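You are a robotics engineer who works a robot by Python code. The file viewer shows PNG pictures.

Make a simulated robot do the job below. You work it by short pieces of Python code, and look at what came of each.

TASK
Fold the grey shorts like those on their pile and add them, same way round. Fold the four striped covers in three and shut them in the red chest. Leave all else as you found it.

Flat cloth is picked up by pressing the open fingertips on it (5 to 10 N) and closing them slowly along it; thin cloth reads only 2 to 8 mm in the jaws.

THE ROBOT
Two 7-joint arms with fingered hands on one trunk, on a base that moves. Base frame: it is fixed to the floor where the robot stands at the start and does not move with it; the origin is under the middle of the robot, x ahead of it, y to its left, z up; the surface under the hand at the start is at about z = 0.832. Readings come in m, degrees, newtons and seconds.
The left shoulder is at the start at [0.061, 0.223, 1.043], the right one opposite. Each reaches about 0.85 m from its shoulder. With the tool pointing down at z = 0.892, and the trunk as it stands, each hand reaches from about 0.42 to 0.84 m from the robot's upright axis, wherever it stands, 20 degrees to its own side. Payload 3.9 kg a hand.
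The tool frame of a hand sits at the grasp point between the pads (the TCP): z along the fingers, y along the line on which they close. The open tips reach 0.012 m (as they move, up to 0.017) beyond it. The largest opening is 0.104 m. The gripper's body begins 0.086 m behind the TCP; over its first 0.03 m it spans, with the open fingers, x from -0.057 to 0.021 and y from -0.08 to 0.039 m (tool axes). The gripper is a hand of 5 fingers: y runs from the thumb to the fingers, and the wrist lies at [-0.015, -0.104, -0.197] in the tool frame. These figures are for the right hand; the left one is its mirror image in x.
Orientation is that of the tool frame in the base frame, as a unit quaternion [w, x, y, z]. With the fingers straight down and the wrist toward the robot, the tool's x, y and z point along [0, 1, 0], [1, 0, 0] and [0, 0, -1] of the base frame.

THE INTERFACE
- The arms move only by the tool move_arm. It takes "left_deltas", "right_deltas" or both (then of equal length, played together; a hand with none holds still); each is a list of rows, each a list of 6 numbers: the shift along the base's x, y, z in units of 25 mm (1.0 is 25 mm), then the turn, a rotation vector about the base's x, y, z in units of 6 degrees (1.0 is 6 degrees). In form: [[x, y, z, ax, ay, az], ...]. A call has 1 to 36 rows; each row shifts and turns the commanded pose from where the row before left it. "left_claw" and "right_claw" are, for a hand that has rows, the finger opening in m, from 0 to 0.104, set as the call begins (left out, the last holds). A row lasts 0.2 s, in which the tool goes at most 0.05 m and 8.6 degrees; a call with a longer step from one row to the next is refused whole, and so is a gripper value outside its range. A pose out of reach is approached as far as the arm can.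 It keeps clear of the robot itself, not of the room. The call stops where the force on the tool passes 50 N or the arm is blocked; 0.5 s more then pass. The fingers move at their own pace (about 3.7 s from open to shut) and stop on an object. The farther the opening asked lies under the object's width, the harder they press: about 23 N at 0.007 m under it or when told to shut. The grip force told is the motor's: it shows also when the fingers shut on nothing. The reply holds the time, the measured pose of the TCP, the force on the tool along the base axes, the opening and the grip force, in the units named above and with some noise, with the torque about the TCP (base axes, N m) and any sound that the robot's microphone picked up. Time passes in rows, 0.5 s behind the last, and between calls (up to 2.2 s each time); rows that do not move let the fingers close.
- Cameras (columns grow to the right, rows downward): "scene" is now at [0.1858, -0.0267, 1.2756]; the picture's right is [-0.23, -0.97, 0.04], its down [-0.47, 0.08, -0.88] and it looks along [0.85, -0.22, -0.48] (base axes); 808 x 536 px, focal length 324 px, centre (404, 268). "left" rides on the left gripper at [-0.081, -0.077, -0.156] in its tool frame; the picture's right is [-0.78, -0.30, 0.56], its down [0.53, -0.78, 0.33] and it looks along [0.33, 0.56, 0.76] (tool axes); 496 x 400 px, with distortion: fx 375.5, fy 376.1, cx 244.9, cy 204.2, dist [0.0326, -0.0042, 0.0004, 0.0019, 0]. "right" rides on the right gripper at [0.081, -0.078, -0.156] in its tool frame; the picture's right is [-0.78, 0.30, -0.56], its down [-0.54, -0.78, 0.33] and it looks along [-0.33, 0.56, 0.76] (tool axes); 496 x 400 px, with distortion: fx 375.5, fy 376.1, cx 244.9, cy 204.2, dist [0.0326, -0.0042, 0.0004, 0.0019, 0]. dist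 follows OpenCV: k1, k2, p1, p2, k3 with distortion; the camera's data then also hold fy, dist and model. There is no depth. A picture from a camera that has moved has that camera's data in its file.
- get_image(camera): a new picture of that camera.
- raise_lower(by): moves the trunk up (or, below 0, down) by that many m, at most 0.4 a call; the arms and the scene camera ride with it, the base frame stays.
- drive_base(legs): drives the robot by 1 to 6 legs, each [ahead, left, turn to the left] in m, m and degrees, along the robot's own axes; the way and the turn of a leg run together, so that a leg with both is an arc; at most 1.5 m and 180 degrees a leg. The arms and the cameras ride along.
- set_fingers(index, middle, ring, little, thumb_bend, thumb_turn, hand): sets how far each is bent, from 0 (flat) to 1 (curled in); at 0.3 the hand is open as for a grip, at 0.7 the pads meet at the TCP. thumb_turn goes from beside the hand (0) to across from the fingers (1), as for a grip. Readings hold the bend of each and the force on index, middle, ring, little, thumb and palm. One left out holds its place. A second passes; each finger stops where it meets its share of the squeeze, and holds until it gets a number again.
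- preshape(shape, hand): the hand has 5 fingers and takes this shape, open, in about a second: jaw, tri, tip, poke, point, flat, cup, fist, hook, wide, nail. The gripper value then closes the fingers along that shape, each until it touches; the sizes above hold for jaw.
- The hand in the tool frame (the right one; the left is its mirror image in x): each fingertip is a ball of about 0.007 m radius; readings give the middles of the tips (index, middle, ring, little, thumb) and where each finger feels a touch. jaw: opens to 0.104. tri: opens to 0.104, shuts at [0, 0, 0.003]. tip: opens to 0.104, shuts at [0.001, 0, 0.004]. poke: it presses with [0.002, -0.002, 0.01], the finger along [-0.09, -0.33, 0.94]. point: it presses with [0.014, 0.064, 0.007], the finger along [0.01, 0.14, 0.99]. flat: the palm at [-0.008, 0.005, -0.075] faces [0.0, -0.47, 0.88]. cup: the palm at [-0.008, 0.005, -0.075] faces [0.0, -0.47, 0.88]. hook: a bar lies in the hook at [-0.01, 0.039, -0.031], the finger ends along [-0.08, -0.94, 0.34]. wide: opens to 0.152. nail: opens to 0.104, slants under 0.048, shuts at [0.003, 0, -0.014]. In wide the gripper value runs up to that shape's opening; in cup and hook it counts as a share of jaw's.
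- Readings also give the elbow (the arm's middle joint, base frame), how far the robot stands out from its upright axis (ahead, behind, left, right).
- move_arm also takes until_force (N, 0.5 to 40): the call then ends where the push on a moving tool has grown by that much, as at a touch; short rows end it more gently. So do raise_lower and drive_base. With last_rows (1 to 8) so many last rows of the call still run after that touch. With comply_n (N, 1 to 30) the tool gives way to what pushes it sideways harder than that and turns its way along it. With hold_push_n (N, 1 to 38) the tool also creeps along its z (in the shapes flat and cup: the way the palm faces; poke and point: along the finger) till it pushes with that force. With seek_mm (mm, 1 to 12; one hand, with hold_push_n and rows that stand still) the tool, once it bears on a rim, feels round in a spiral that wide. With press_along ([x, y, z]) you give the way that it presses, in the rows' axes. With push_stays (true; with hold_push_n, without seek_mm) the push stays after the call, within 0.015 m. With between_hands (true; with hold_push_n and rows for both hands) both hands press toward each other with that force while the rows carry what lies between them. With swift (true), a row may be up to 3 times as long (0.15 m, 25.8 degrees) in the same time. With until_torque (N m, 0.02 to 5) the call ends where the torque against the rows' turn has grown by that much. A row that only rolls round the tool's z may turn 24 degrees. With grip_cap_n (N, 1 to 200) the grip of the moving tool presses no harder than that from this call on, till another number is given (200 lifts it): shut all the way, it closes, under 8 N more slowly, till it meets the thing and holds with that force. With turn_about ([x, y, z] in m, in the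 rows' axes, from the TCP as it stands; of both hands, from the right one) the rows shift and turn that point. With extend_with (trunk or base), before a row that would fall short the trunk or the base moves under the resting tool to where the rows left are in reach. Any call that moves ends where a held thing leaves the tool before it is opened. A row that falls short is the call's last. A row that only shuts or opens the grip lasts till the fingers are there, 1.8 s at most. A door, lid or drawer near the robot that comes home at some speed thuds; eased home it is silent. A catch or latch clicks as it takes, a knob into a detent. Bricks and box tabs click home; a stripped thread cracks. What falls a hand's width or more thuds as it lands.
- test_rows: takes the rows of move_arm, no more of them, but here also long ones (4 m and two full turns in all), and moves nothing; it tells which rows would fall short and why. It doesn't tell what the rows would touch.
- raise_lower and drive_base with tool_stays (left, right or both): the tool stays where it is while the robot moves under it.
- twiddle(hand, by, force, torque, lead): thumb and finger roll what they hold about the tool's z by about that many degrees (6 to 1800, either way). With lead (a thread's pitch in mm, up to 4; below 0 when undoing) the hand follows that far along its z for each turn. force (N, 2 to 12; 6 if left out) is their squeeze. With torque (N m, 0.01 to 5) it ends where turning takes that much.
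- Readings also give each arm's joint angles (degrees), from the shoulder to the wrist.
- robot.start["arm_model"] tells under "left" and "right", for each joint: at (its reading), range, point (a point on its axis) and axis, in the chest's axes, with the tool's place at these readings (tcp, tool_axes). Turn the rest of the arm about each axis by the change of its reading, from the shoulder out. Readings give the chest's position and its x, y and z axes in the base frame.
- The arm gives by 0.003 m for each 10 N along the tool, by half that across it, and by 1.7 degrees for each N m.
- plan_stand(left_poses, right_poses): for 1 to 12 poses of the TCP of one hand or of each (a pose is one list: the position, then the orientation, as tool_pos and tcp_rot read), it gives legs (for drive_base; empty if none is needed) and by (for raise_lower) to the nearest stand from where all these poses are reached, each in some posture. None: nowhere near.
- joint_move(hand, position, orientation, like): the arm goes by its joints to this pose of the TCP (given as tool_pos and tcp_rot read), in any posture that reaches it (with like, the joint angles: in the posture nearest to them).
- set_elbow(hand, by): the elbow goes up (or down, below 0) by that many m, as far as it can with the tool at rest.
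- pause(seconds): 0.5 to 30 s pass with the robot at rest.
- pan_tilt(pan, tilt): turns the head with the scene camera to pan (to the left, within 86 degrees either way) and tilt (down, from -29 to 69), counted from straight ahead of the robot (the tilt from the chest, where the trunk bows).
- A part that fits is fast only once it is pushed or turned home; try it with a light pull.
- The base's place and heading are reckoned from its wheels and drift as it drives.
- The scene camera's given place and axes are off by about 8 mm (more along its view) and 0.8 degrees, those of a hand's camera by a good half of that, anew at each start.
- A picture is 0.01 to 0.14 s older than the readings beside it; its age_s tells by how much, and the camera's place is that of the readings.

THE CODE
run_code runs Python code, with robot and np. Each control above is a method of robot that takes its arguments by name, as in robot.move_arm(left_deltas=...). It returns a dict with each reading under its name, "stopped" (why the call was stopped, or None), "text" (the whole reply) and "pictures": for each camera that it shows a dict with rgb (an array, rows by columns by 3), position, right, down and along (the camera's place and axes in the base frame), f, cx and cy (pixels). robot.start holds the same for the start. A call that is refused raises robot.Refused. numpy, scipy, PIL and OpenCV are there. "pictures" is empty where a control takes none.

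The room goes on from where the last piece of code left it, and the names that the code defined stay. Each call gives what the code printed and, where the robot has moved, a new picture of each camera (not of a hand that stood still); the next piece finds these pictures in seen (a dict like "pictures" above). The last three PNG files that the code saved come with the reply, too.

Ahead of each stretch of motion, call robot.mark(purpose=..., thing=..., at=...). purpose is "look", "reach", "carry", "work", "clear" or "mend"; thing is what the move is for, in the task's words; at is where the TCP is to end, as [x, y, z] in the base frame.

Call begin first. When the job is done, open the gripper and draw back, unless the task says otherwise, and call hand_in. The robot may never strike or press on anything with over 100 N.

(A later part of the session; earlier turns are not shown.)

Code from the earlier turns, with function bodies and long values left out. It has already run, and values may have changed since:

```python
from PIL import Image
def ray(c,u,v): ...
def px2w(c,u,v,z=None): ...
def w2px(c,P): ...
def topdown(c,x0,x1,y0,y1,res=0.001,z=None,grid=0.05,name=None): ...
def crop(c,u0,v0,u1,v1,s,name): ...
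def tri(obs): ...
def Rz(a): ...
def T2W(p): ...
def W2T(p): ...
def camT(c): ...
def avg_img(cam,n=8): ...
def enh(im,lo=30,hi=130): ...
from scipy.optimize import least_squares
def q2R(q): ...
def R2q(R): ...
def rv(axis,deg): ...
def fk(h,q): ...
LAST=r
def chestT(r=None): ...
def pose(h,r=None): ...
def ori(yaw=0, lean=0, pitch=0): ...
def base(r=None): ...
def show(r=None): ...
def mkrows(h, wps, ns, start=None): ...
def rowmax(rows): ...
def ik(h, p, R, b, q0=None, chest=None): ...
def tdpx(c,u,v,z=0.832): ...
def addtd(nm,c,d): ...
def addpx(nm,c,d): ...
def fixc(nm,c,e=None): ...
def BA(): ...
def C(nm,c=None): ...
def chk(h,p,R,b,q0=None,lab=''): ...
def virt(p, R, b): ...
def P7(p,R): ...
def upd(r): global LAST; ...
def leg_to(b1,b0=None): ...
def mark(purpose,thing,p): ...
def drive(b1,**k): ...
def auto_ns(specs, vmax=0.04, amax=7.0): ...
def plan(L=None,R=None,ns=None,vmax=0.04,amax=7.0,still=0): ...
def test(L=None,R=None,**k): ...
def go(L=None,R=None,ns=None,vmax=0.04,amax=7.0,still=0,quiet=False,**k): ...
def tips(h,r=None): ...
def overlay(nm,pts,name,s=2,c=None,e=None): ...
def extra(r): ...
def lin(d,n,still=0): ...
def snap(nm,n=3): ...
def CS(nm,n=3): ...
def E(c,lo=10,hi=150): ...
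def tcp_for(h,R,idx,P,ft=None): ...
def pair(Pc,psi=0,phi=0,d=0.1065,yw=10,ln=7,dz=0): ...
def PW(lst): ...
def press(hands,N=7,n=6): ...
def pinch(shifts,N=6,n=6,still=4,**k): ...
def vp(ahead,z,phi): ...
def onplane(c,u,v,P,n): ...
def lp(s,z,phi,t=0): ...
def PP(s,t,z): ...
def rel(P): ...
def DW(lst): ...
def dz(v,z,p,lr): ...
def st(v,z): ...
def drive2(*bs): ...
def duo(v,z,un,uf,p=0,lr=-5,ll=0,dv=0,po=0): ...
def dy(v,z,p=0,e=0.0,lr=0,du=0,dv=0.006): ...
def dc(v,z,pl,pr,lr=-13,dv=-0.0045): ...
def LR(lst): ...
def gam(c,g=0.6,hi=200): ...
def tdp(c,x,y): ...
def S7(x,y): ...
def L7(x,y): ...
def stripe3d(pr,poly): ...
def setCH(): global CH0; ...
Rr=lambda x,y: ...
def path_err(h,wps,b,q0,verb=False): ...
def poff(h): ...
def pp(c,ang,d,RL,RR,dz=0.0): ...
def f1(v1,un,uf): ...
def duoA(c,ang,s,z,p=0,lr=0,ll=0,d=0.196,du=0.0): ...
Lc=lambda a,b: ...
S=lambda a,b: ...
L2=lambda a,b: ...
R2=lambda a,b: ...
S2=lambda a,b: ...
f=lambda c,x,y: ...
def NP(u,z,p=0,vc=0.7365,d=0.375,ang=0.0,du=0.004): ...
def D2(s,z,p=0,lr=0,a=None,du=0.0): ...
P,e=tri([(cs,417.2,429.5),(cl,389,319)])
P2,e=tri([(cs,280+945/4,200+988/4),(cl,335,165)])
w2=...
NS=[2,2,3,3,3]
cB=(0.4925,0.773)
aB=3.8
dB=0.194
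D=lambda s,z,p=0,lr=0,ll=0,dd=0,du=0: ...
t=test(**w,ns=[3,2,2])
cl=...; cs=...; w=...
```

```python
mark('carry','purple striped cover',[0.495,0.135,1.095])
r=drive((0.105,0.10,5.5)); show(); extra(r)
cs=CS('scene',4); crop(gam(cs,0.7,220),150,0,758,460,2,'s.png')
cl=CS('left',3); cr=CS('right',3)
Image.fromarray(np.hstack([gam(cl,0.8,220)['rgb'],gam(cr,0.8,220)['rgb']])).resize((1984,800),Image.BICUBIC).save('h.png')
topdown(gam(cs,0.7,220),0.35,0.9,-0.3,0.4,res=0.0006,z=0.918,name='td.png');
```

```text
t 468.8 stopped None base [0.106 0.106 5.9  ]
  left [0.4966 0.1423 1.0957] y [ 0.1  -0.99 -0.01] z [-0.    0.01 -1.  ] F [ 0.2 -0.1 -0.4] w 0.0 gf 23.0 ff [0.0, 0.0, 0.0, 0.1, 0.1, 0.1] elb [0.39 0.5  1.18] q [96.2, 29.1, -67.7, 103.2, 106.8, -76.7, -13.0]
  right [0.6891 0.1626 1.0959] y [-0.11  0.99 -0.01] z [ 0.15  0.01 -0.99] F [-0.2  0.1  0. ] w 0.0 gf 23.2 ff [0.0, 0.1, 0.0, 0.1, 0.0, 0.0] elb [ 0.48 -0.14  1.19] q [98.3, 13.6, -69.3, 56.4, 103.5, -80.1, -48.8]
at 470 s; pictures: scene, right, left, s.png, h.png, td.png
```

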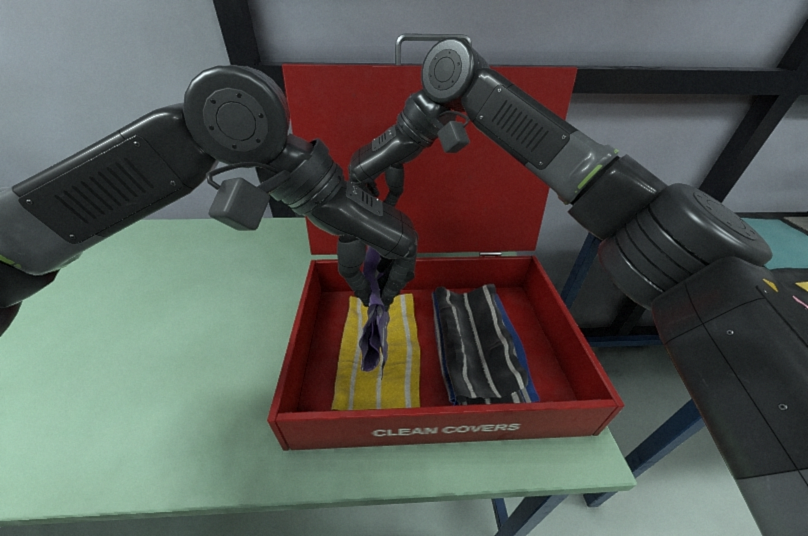

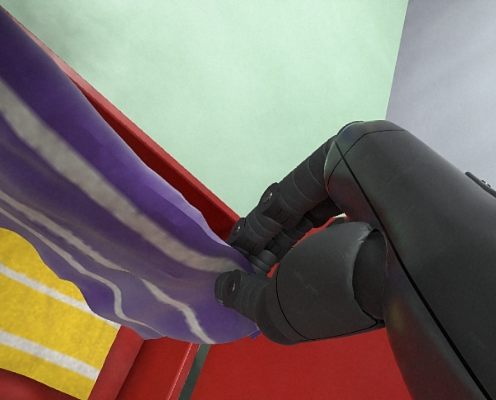

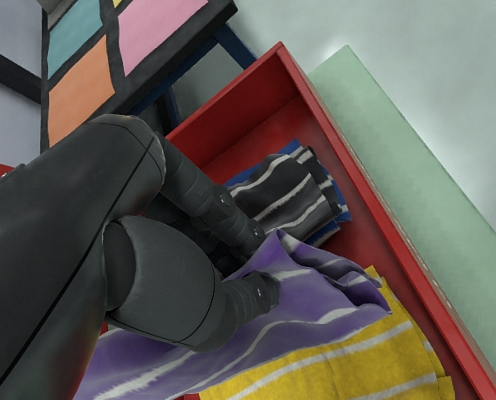

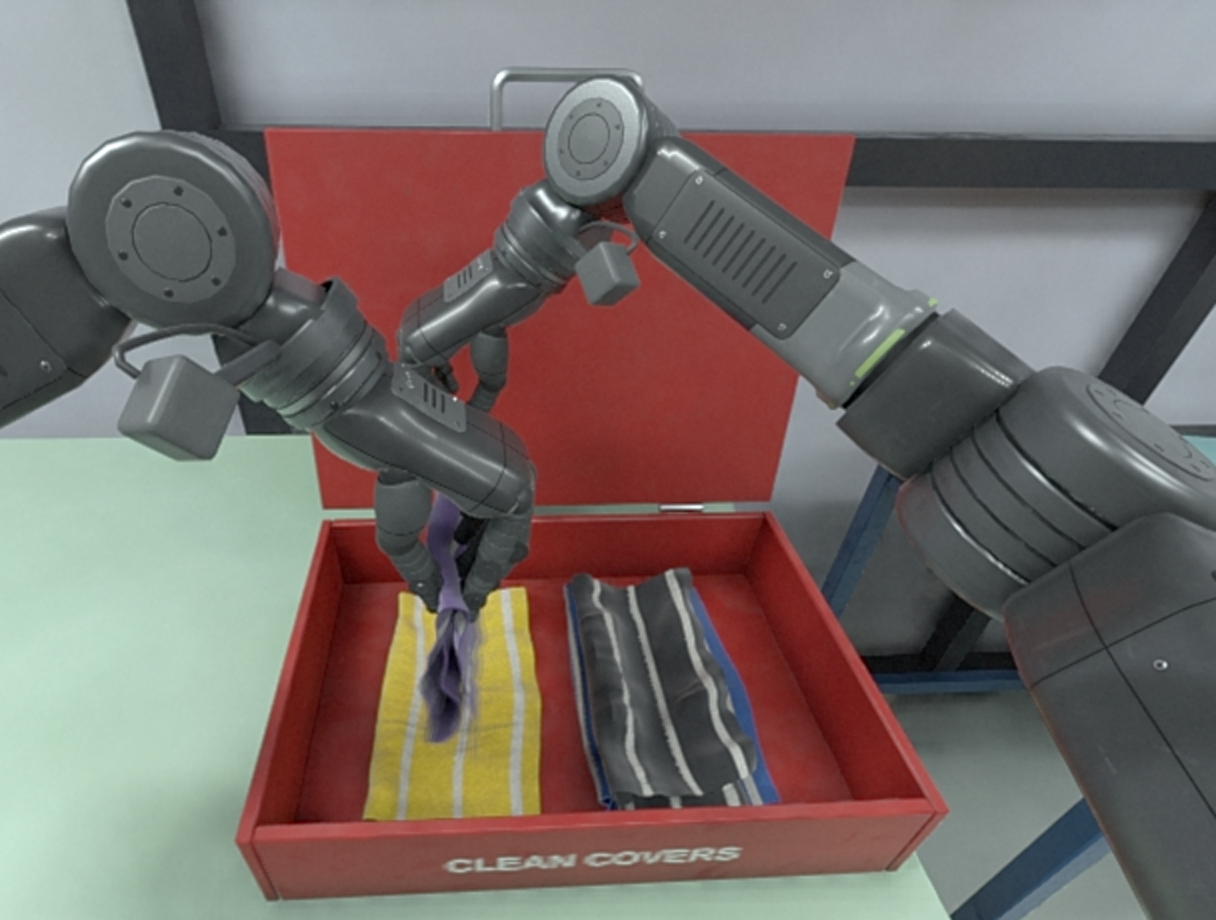

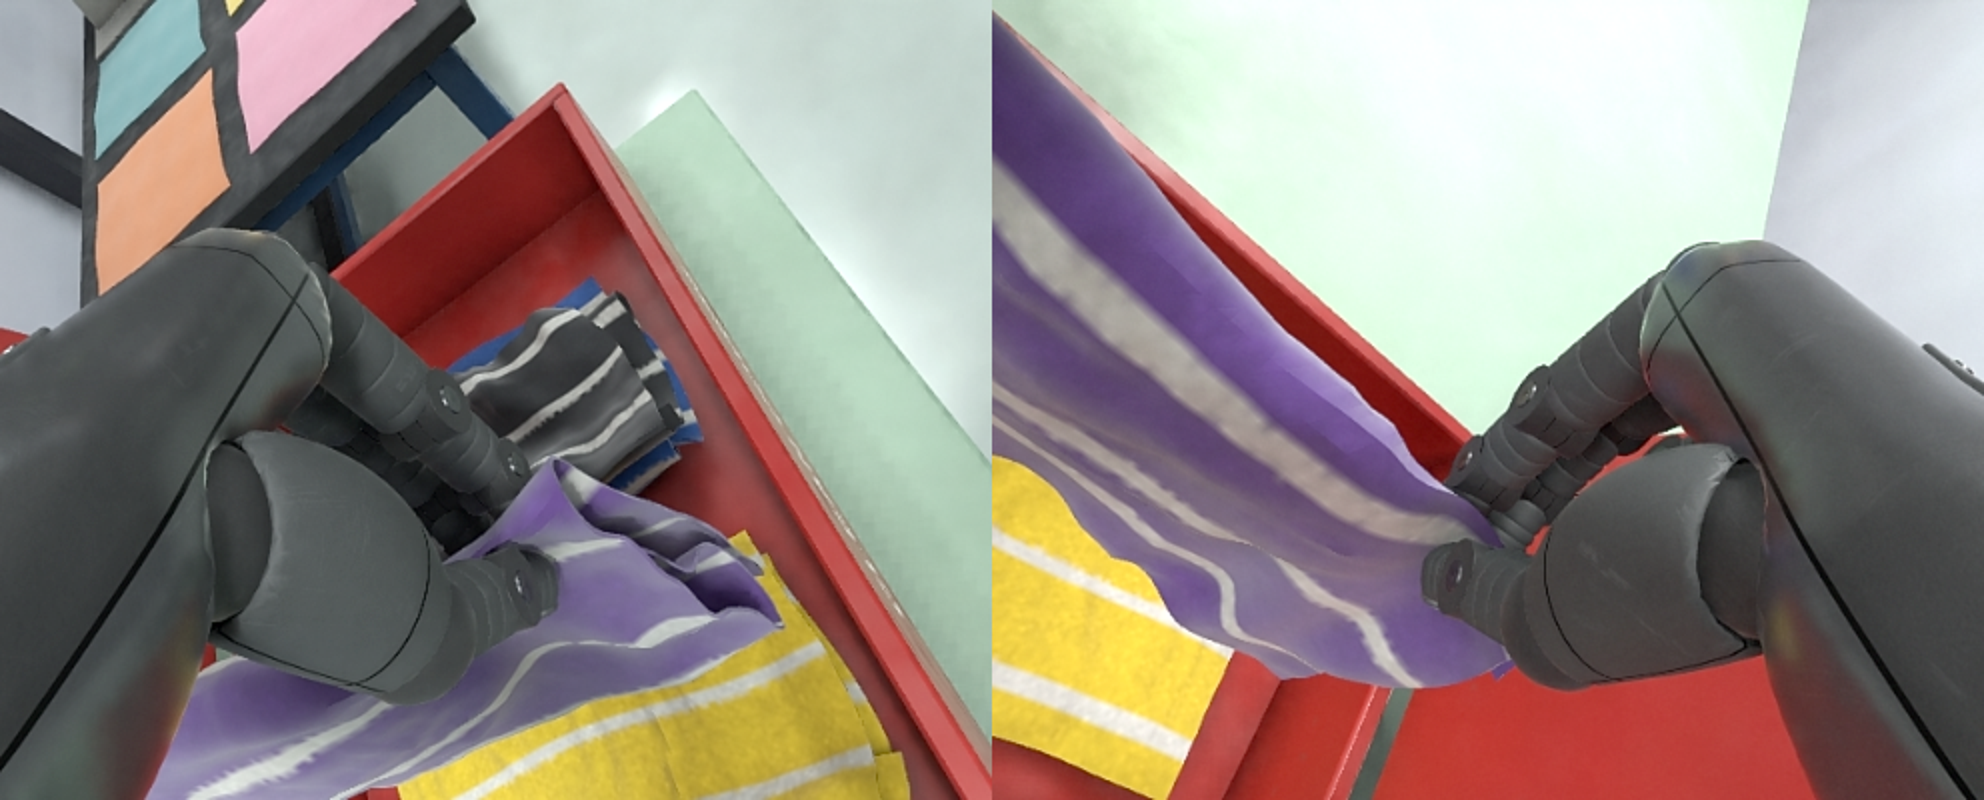

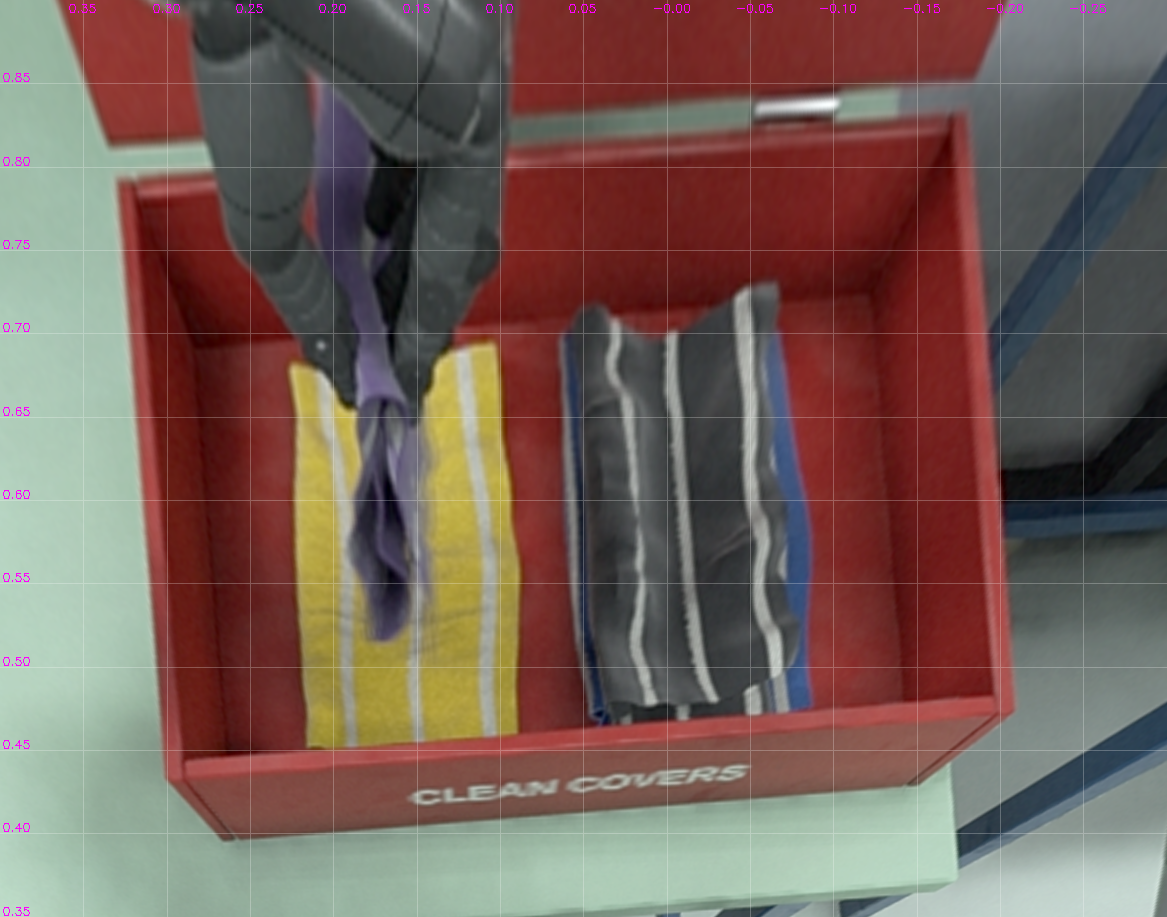

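```python
print(tri([(cs,370,371),(cl,391.5,313)]))
cB=(0.614,0.16); aB=4.3; dB=0.194
WP=[D(-0.06,1.055,0,-12),D(-0.094,0.99,0,-13),D(-0.09,0.966,1,-14),D(-0.058,0.935,3,-14),D(-0.005,0.893,5,-15),D(0.032,0.873,7,-15)]
w=LR(WP); NS=[4,4,2,2,3,3]; t=test(**w,ns=NS)
if 'every row is in reach' in t['text']:
    mark('carry','purple striped cover',w['L'][-1][0])
    r=go(**w,ns=NS)
    cs=CS('scene',3); crop(gam(cs,0.7,200),250,200,550,440,4,'s.png')
    cl=CS('left',3); cr=CS('right',3)
    Image.fromarray(np.hstack([gam(cl,0.8,200)['rgb'],gam(cr,0.8,200)['rgb']])).resize((1984,800),Image.BICUBIC).save('h.png')
```

```text
(array([0.4676944 , 0.16062951, 0.98895013]), [array([-1.8,  1.3]), array([-3.9, -2.6])])
TEST every row is in reach
left fingertips at the last pose, as now bent (base frame): [[0.539, -0.023, 0.869], [0.556, -0.028, 0.868], [0.572, -0.03, 0.872], [0.587, -0.037, 0.885], [0.551, -0.01, 0.868]]
right fingertips at the last pose, as now bent (base frame): [[0.729, -0.076, 0.867], [0.744, -0.081, 0.871], [0.756, -0.09, 0.88], [0.768, -0.09, 0.895], [0.73, -0.091, 0.871]]
t 474.0 stopped None base [0.106 0.106 5.9  ]
  left [0.5155 0.1839 0.8731] y [ 0.08 -0.99  0.13] z [ 0.01 -0.12 -0.99] F [-0.  -0.4 -0.1] w 0.0 gf 22.9 ff [0.1, 0.0, 0.0, 0.0, 0.1, 0.0] elb [0.33 0.55 1.05] q [68.6, 40.2, -75.5, 103.6, 97.1, -55.5, -38.5]
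  right [0.7083 0.1982 0.8732] y [-0.05  0.99 -0.12] z [ 0.26 -0.1  -0.96] F [0.1 0.1 0. ] w 0.0 gf 23.0 ff [0.0, 0.1, 0.0, 0.1, 0.0, 0.0] elb [ 0.48 -0.11  1.09] q [80.3, 8.9, -79.7, 56.9, 86.2, -58.5, -48.9]
  >> ["left joints allow a turn about the tool's z of: [150.0, -180.0]", "right joints allow a turn about the tool's z of: [90.0, -30.0]"]
at 474 s; pictures: scene, right, left, s.png, h.png
```

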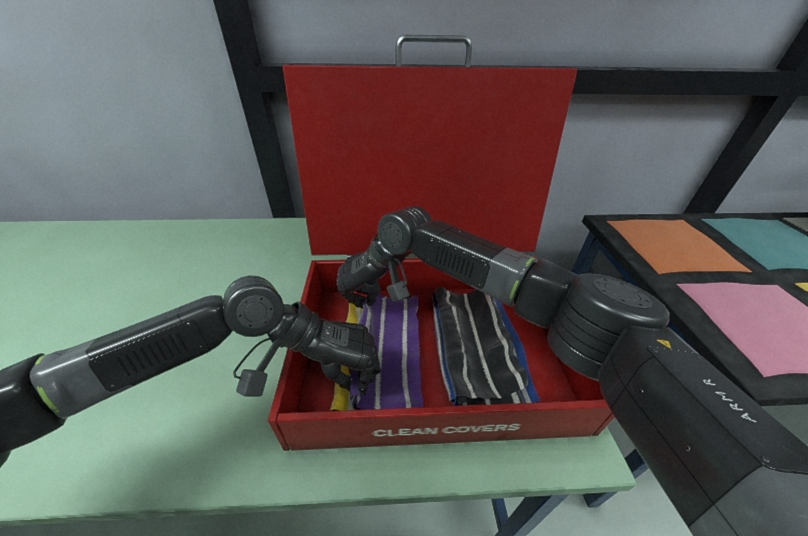

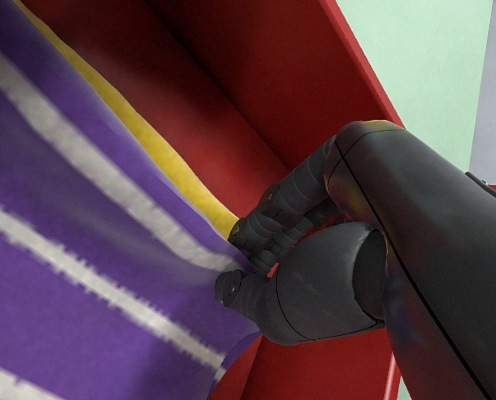

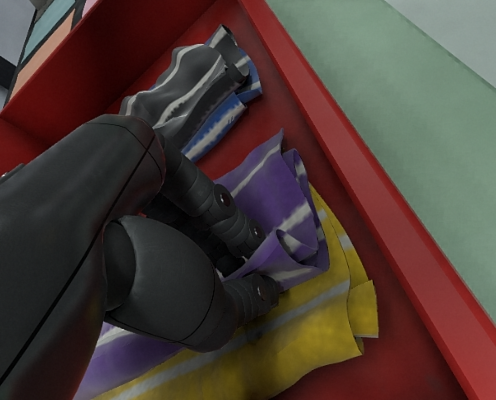

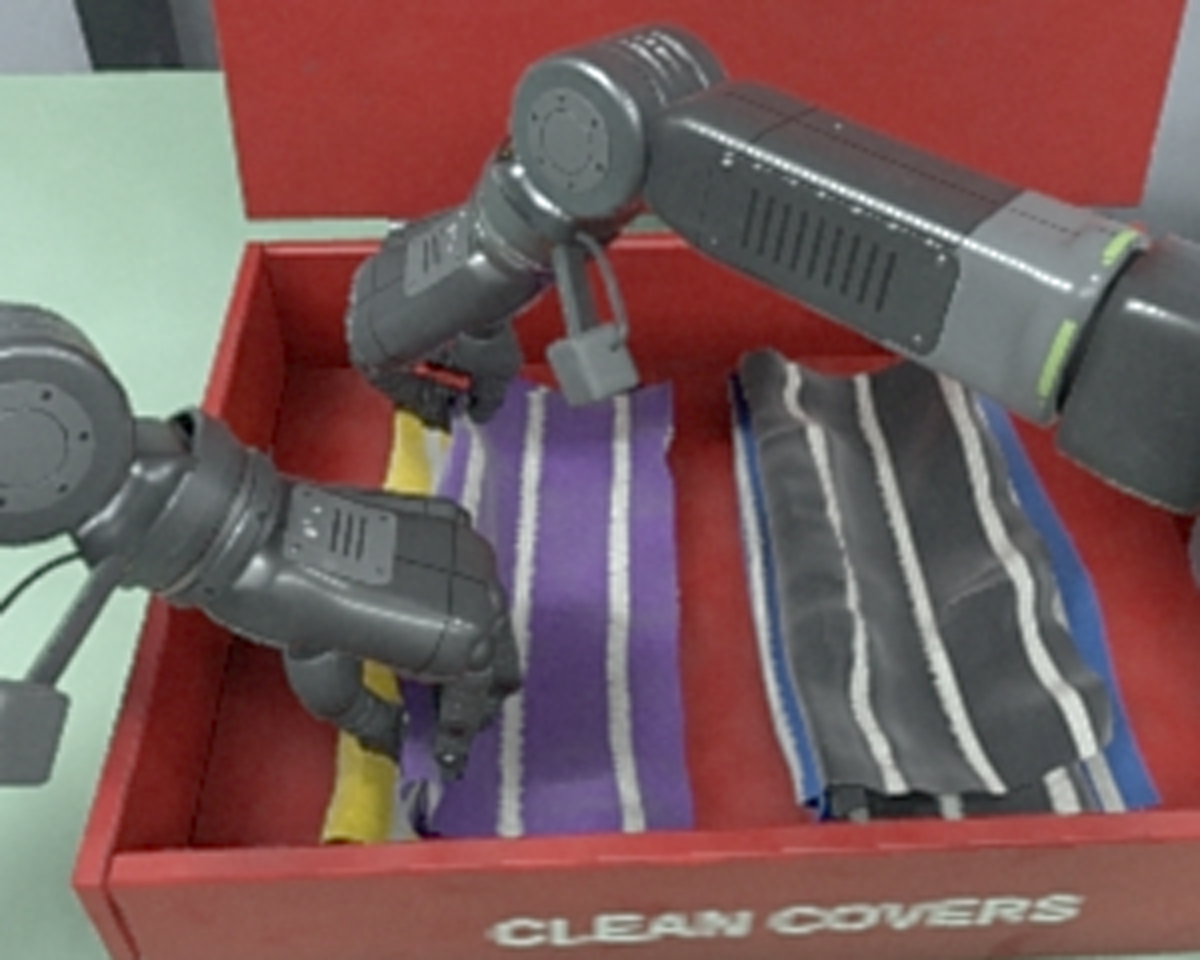

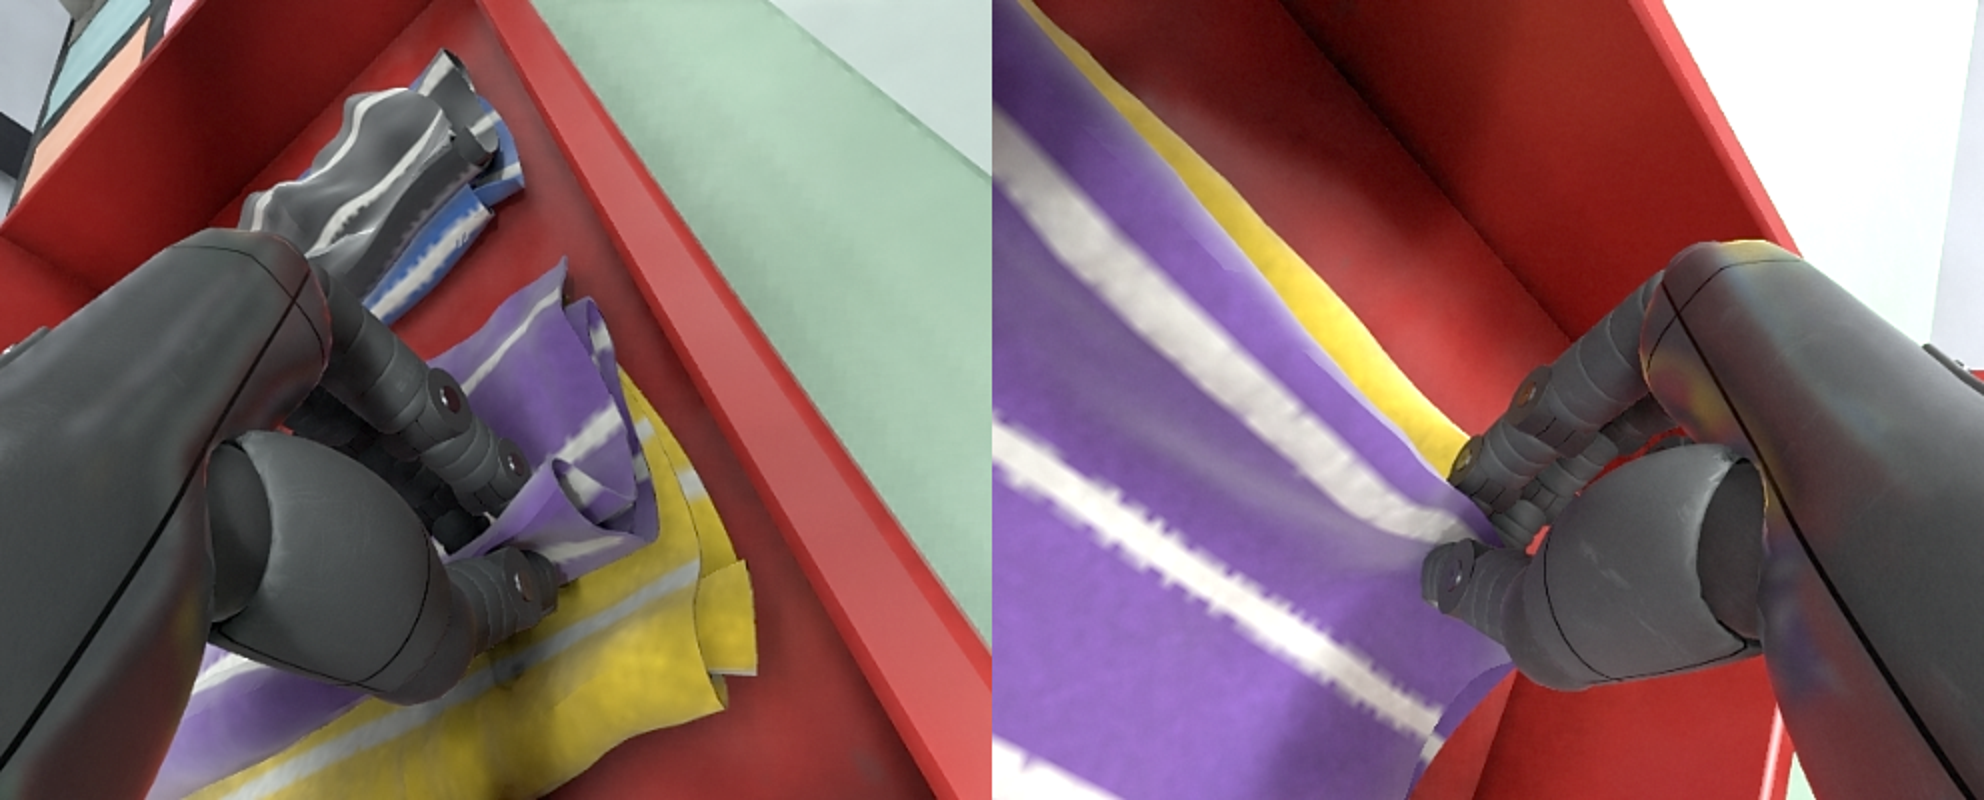

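```python
w=LR([D(0.041,0.876,7,-15),D(0.05,0.896,6,-15),D(0.055,0.99,2,-12,du=-0.015)])
mark('clear','purple striped cover',w['L'][-1][0])
r=go(**w,ns=[3,2,3],left_claw=0.045,right_claw=0.045)
cs=CS('scene',5); crop(gam(cs,0.7,200),250,200,630,460,3,'s.png')
cl=CS('left',4); cr=CS('right',4)
Image.fromarray(np.hstack([gam(cl,0.8,200)['rgb'],gam(cr,0.8,200)['rgb']])).resize((1984,800),Image.BICUBIC).save('h.png')
topdown(gam(cs,0.7,220),0.4,0.9,-0.25,0.35,res=0.0006,z=0.865,name='td.png');
```

```text
t 476.1 stopped None base [0.106 0.106 5.9  ]
  left [0.4975 0.2063 0.9902] y [ 0.07 -1.    0.03] z [ 0.01 -0.03 -1.  ] F [-0.2 -0.1  0.1] w 0.0452 gf 0.1 ff [0.0, 0.0, 0.0, 0.1, 0.0, 0.0] elb [0.34 0.56 1.11] q [82.8, 42.8, -70.8, 110.3, 103.6, -68.8, -26.9]
  right [0.6919 0.2204 0.9898] y [-0.07  1.   -0.04] z [ 0.21 -0.02 -0.98] F [-0.1 -0.1 -0.1] w 0.0444 gf 0.1 ff [0.0, 0.0, 0.1, 0.0, 0.0, 0.0] elb [ 0.48 -0.11  1.14] q [89.4, 8.4, -74.1, 58.8, 93.4, -67.3, -44.9]
  >> ["left joints allow a turn about the tool's z of: [160.0, -210.0]", "right joints allow a turn about the tool's z of: [100.0, -30.0]"]
at 476 s; pictures: scene, right, left, s.png, h.png, td.png
```

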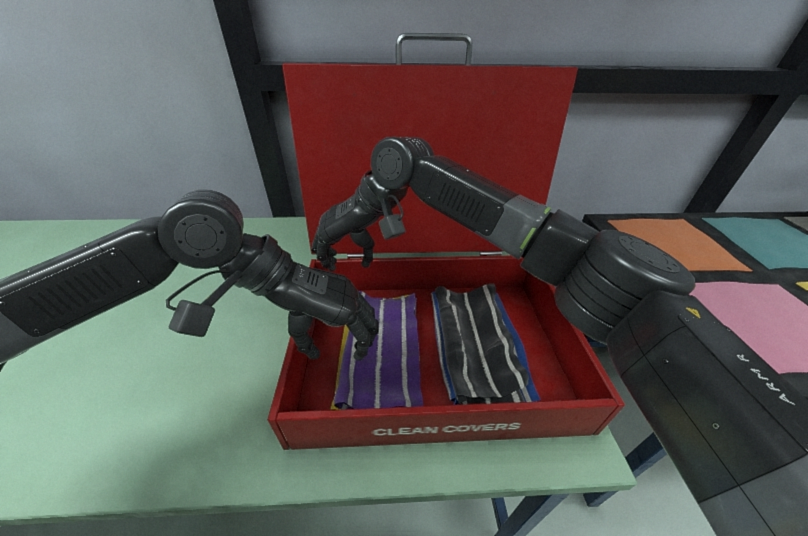

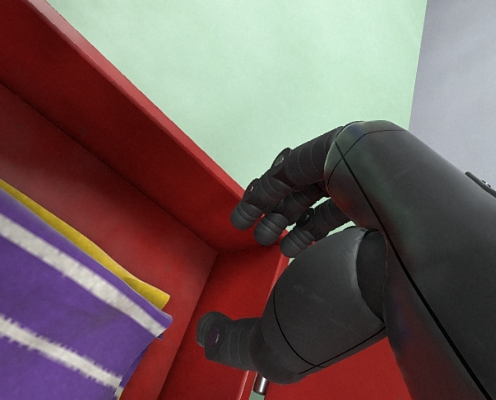

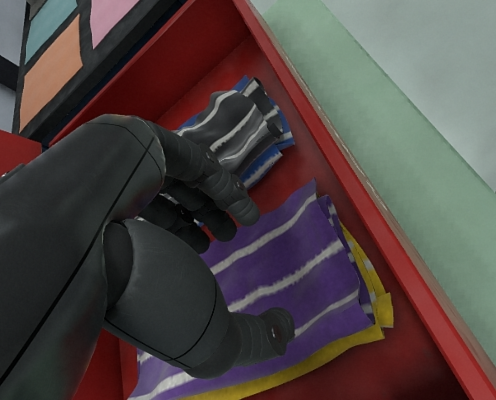

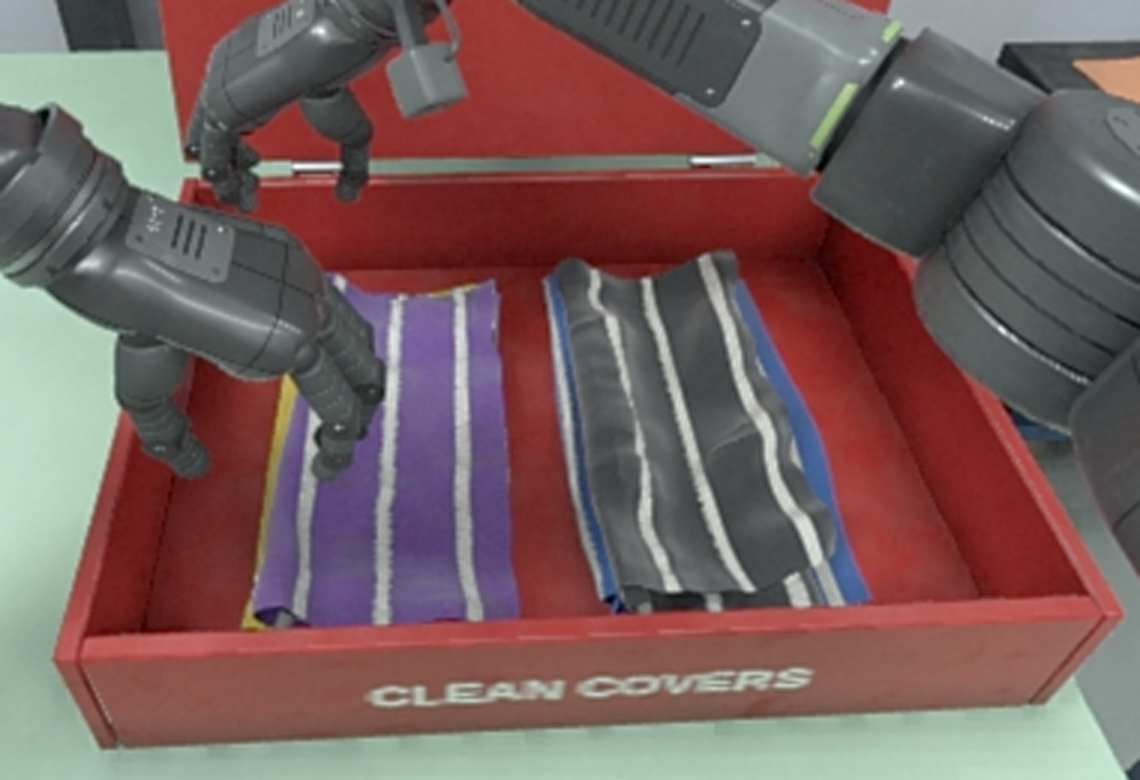

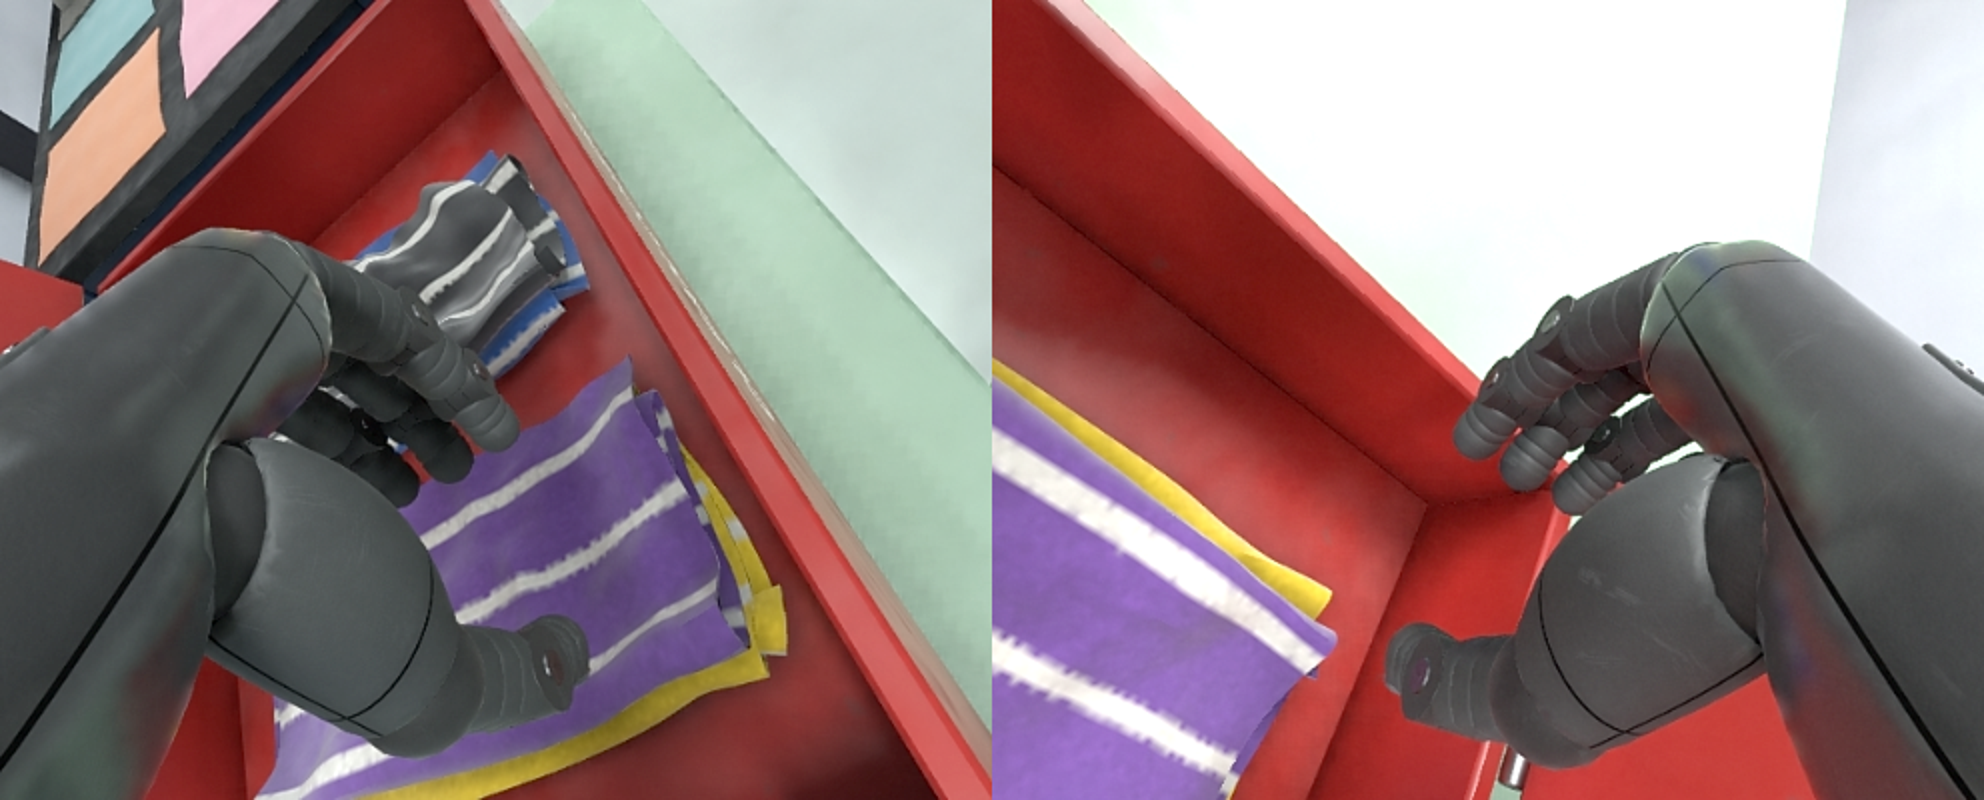

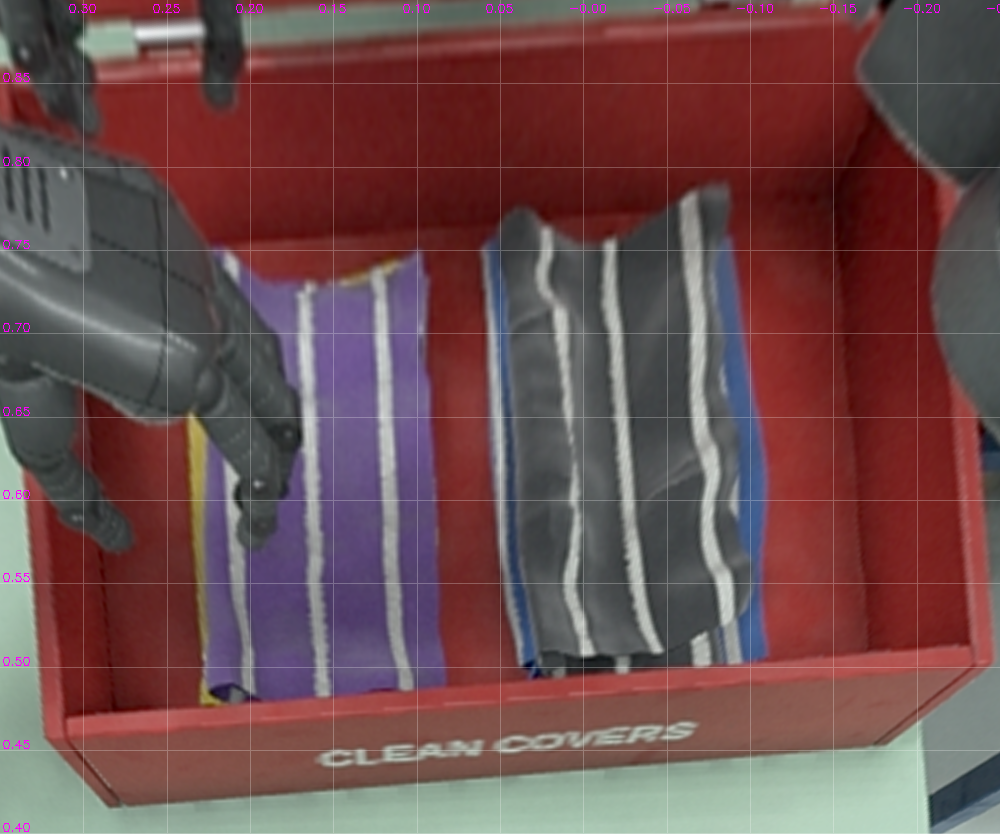

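```python
S=lambda a,b:(cs,a/3+250-0.33,b/3+200-0.33); Lc=lambda a,b:(cl,a/2-0.25,b/2-0.25)
for lab,a,b in [('blk s9 near',(820,563),(472,182)),('blk s8',(748,590),(510,210)),('blk s7',(675,592),(528,240)),('purple s',(300,615),(718,582))]:
    P,e=tri([S(*a),Lc(*b)]); print(lab,np.round(P,3),e)
crop(gam(cs,0.8,220),270,20,590,130,4,'s.png'); crop(gam(cs,0.8,220),290,235,560,275,5,'s2.png')
Image.fromarray(np.ascontiguousarray(gam(cs,0.8,220)['rgb'][370:460,255:635])).resize((1520,360),Image.BICUBIC).save('s3.png')
```

```text
blk s9 near [ 0.536 -0.093  0.853] [array([ 0.1, -0.7]), array([ 0.9, -0.1])]
blk s8 [ 0.517 -0.047  0.855] [array([ 0.2, -1.1]), array([ 1.5, -0.1])]
blk s7 [ 0.507 -0.003  0.869] [array([ 0.3, -1.6]), array([ 2.3, -0.2])]
purple s [0.486 0.2   0.866] [array([ 0.2, -0.4]), array([1. , 0.1])]
at 476 s; pictures: s.png, s2.png, s3.png
```

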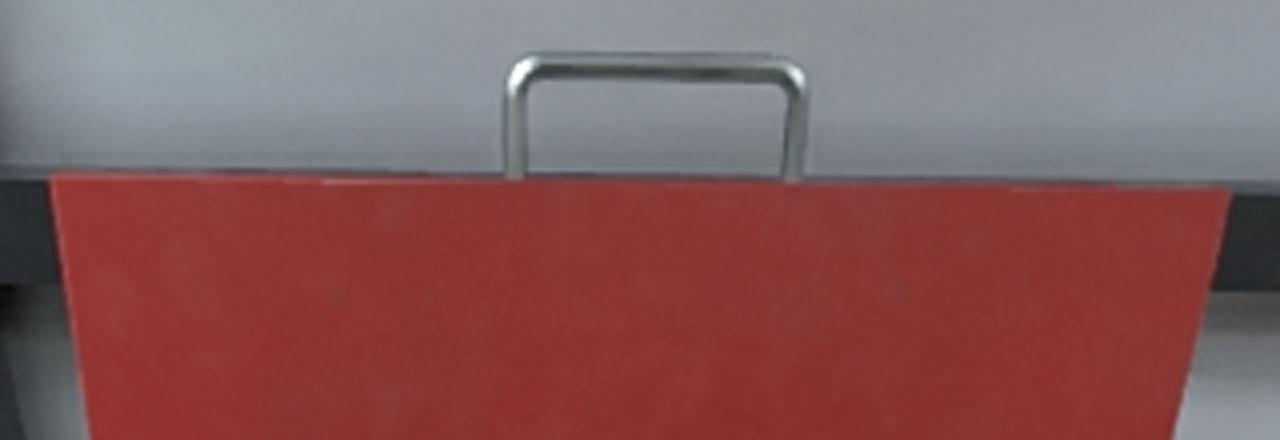

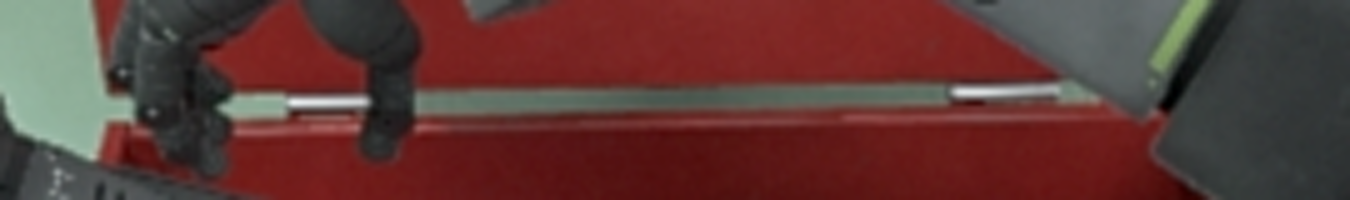

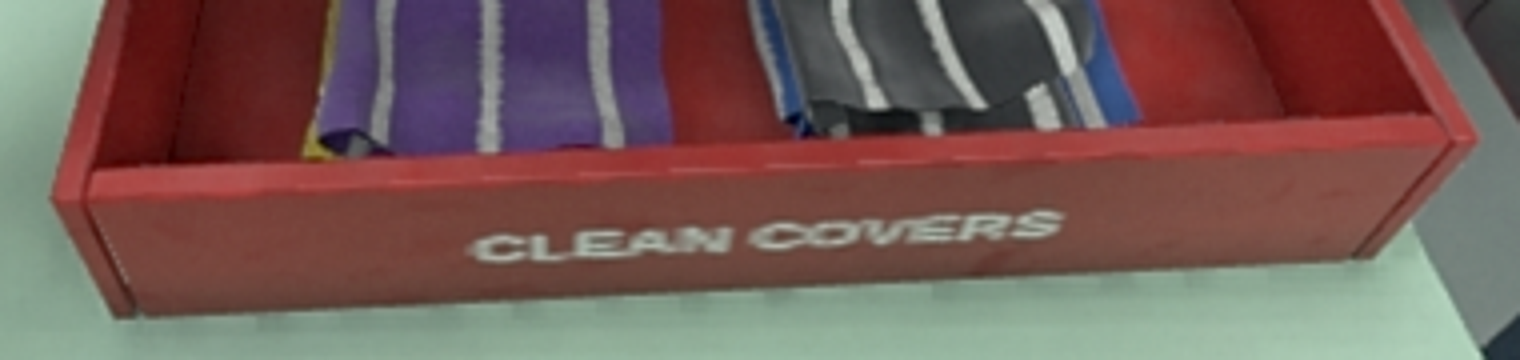

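```python
obs={'FL':(267.6,419.6),'FR':(624.1,404.6),'BL':(310.6,259.2),'BR':(534.8,255.8),'fl':(283.4,449.6),'fr':(597.6,434.4),'TL':(282.1,63.4),'TR':(577.4,66.9),'LB':(311.2,253.2)}
def model(x):
    u0,v0,th,W,Dp,zr,al,L,gap=x; Q=Rz(th); o=np.array([u0,v0,0])
    P=lambda a,b,z:o+Q@np.array([a,b,z])
    d=np.array([-np.cos(al),np.sin(al)])
    return {'FL':P(-Dp,W/2,zr),'FR':P(-Dp,-W/2,zr),'BL':P(0,W/2,zr),'BR':P(0,-W/2,zr),'fl':P(-Dp,W/2,0.821),'fr':P(-Dp,-W/2,0.821),
      'TL':P(d[0]*L,W/2,zr+0.004+d[1]*L),'TR':P(d[0]*L,-W/2,zr+0.004+d[1]*L),'LB':P(d[0]*gap,W/2,zr+0.004+d[1]*gap)}
def res(x):
    m=model(x); return np.concatenate([w2px(cs,m[k])-obs[k] for k in obs])
s=least_squares(res,[0.81,0.07,0.08,0.51,0.36,0.918,1.75,0.36,0.01]); x=s.x
print(np.round(x,4),'angle',np.degrees(x[6]),'th',np.degrees(x[2]),np.round(s.fun,1))
u0,v0,th,W,Dp,zr,al,L,gap=x; Q=Rz(th); H=np.array([u0,v0,zr+0.004])
dl=Q@np.array([-np.cos(al),0,np.sin(al)]); nl=Q@np.array([np.sin(al),0,np.cos(al)])  # nl: outer face normal
for off in (0.0,0.006,0.012):
    out=[]
    for px in [(398.6,36.3),(468.9,37.0),(398.4,64.1),(467.9,65.1)]:
        o,d=ray(cs,*px); t=((H+off*nl-o)@nl)/(d@nl); P=o+t*d; out.append((np.round(P,3),round((P-H)@dl,3),round((P-H)@Q[:,1],3)))
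    print(off,out)
```

```text
[0.8094 0.0752 0.0801 0.5082 0.3581 0.919  1.756  0.3657 0.0119] angle 100.61412018040369 th 4.587345263830666 [-0.1  0.2 -0.  -0.1  0.9  0.4  0.2 -0.5 -0.1 -0.2 -0.1  0.2  0.   0.3
  0.  -0.3 -0.7  0.1]
0.0 [(array([0.879, 0.14 , 1.322]), np.float64(0.405), np.float64(0.059)), (array([0.889, 0.023, 1.322]), np.float64(0.406), np.float64(-0.058)), (array([0.872, 0.14 , 1.283]), np.float64(0.367), np.float64(0.059)), (array([0.881, 0.021, 1.283]), np.float64(0.366), np.float64(-0.06))]
0.006 [(array([0.885, 0.14 , 1.321]), np.float64(0.406), np.float64(0.059)), (array([0.895, 0.023, 1.321]), np.float64(0.407), np.float64(-0.059)), (array([0.878, 0.14 , 1.283]), np.float64(0.367), np.float64(0.059)), (array([0.887, 0.02 , 1.282]), np.float64(0.367), np.float64(-0.062))]
0.012 [(array([0.891, 0.14 , 1.321]), np.float64(0.407), np.float64(0.058)), (array([0.901, 0.022, 1.321]), np.float64(0.407), np.float64(-0.061)), (array([0.884, 0.14 , 1.282]), np.float64(0.367), np.float64(0.059)), (array([0.894, 0.019, 1.281]), np.float64(0.367), np.float64(-0.063))]
at 476 s; pictures: none, as the robot has not moved
```

```python
thd=np.degrees(th); RB=0.4065; OFF=0.006
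def barp(a,H=H,Q=Q):
    a=np.radians(a); return H+Q@(RB*np.array([-np.cos(a),0,np.sin(a)])+OFF*np.array([np.sin(a),0,np.cos(a)]))
def hp(a,pitch,depth=0.016,dy=0.0,lat=0.015,B=None,H_=None):
    R=ori(thd,0,pitch); B=(barp(a) if H_ is None else barp(a,H_)) if B is None else B
    return B+depth*R[:,2]+dy*R[:,1]+lat*Q[:,1],R
print(barp(100.6),barp(0))
WR=[([0.64,0.19,1.10],ori(65,-4,15)),([0.68,0.13,1.27],ori(25,0,40)),hp(100.6,52,-0.085,0.008)]
b=base(); e,o=path_err('right',WR+[hp(100.6,52,-0.03,0.008),hp(100.6,52)],b,LAST['right_joint angles'],True)
q=o[-1][0]; b2=(b[0]-0.15*np.cos(th),b[1]-0.15*np.sin(th),b[2])
for pe in (58,45):
    print('end pitch',pe)
    path_err('right',[hp(a,52+(pe-52)*(79-a)/79) for a in (79,65,50,35,20,10,0)],b2,q,True)
WL=[([0.47,0.28,1.01],ori(-72,0,0)),([0.45,0.38,1.02],ori(-50,0,0)),([0.44,0.45,1.02],ori(-25,0,0))]
t=test(L=WL,R=WR,ns=[5,7,5])
```

```text
[0.88977769 0.0816354  1.32145455] [0.40416448 0.04267183 0.92899504]
   right [0.64 0.19 1.1 ] [ 91.  26. -66.  93.  80. -61.   5.] err 0.000 0.0 elb [ 0.47 -0.21  1.15] wr [0.58 0.05 1.26]
   right [0.68 0.13 1.27] [100.  30. -60. 104.  43. -73.  52.] err 0.000 0.0 elb [ 0.46 -0.23  1.2 ] wr [0.5  0.03 1.35]
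   right [0.827 0.092 1.38 ] [110.  16. -65.  66.  25. -63.  52.] err 0.000 0.0 elb [ 0.47 -0.15  1.25] wr [0.61 0.06 1.42]
   right [0.87  0.095 1.346] [107.  13. -66.  57.  22. -55.  52.] err 0.000 0.0 elb [ 0.47 -0.13  1.24] wr [0.65 0.06 1.39]
   right [0.901 0.098 1.312] [104.  10. -67.  50.  19. -48.  53.] err 0.000 0.0 elb [ 0.48 -0.12  1.22] wr [0.68 0.07 1.35]
end pitch 58
   right [0.749 0.085 1.313] [104.  11. -67.  51.  19. -49.  53.] err 0.000 0.0 elb [ 0.33 -0.13  1.22] wr [0.53 0.05 1.35]
   right [0.655 0.078 1.284] [ 98.  23. -66.  86.  14. -68.  62.] err 0.000 0.0 elb [ 0.32 -0.2   1.19] wr [0.44 0.05 1.32]
   right [0.565 0.071 1.229] [ 91.  31. -67. 112.   8. -83.  69.] err 0.000 0.0 elb [ 0.31 -0.24  1.15] wr [0.35 0.04 1.26]
   right [0.493 0.065 1.152] [ 77.  33. -68. 129.  -6. -94.  71.] err 0.000 0.0 elb [ 0.3  -0.25  1.08] wr [0.27 0.03 1.18]
   right [0.443 0.061 1.059] [ 50.  30. -65. 137. -31. -91.  65.] err 0.000 0.0 elb [ 0.24 -0.25  0.96] wr [0.22 0.03 1.08]
   right [0.424 0.059 0.991] [ 31.  29. -62. 134. -48. -80.  66.] err 0.000 0.0 elb [ 0.17 -0.25  0.9 ] wr [0.2  0.03 1.01]
   right [0.416 0.059 0.921] [ 18.  29. -60. 126. -61. -70.  75.] err 0.000 0.0 elb [ 0.11 -0.26  0.87] wr [0.2  0.03 0.94]
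end pitch 45
   right [0.749 0.085 1.313] [104.  11. -67.  51.  19. -49.  53.] err 0.000 0.0 elb [ 0.33 -0.13  1.22] wr [0.53 0.05 1.35]
   right [0.655 0.078 1.284] [ 99.  23. -66.  85.  17. -69.  61.] err 0.000 0.0 elb [ 0.32 -0.2   1.19] wr [0.44 0.05 1.33]
   right [0.564 0.071 1.228] [ 95.  31. -69. 110.  16. -84.  69.] err 0.000 0.0 elb [ 0.31 -0.24  1.17] wr [0.35 0.04 1.28]
   right [0.492 0.065 1.15 ] [ 89.  35. -75. 128.   9. -96.  78.] err 0.000 0.0 elb [ 0.3  -0.26  1.14] wr [0.28 0.03 1.2 ]
   right [0.441 0.061 1.057] [  68.   34.  -74.  137.  -10. -101.   75.] err 0.000 0.0 elb [ 0.28 -0.26  1.04] wr [0.23 0.03 1.12]
   right [0.422 0.059 0.988] [ 45.  31. -67. 137. -28. -94.  67.] err 0.000 0.0 elb [ 0.22 -0.26  0.94] wr [0.21 0.03 1.05]
   right [0.414 0.059 0.918] [ 27.  30. -63. 131. -40. -81.  68.] err 0.000 0.0 elb [ 0.15 -0.26  0.89] wr [0.2  0.03 0.98]
TEST every row is in reach
left fingertips at the last pose, as now bent (base frame): [[0.593, 0.226, 1.015], [0.605, 0.237, 1.015], [0.617, 0.248, 1.019], [0.63, 0.258, 1.031], [0.556, 0.275, 1.016]]
right fingertips at the last pose, as now bent (base frame): [[0.823, -0.225, 1.4], [0.818, -0.241, 1.4], [0.811, -0.256, 1.402], [0.798, -0.268, 1.412], [0.785, -0.219, 1.353]]
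at 476 s; pictures: scene
```

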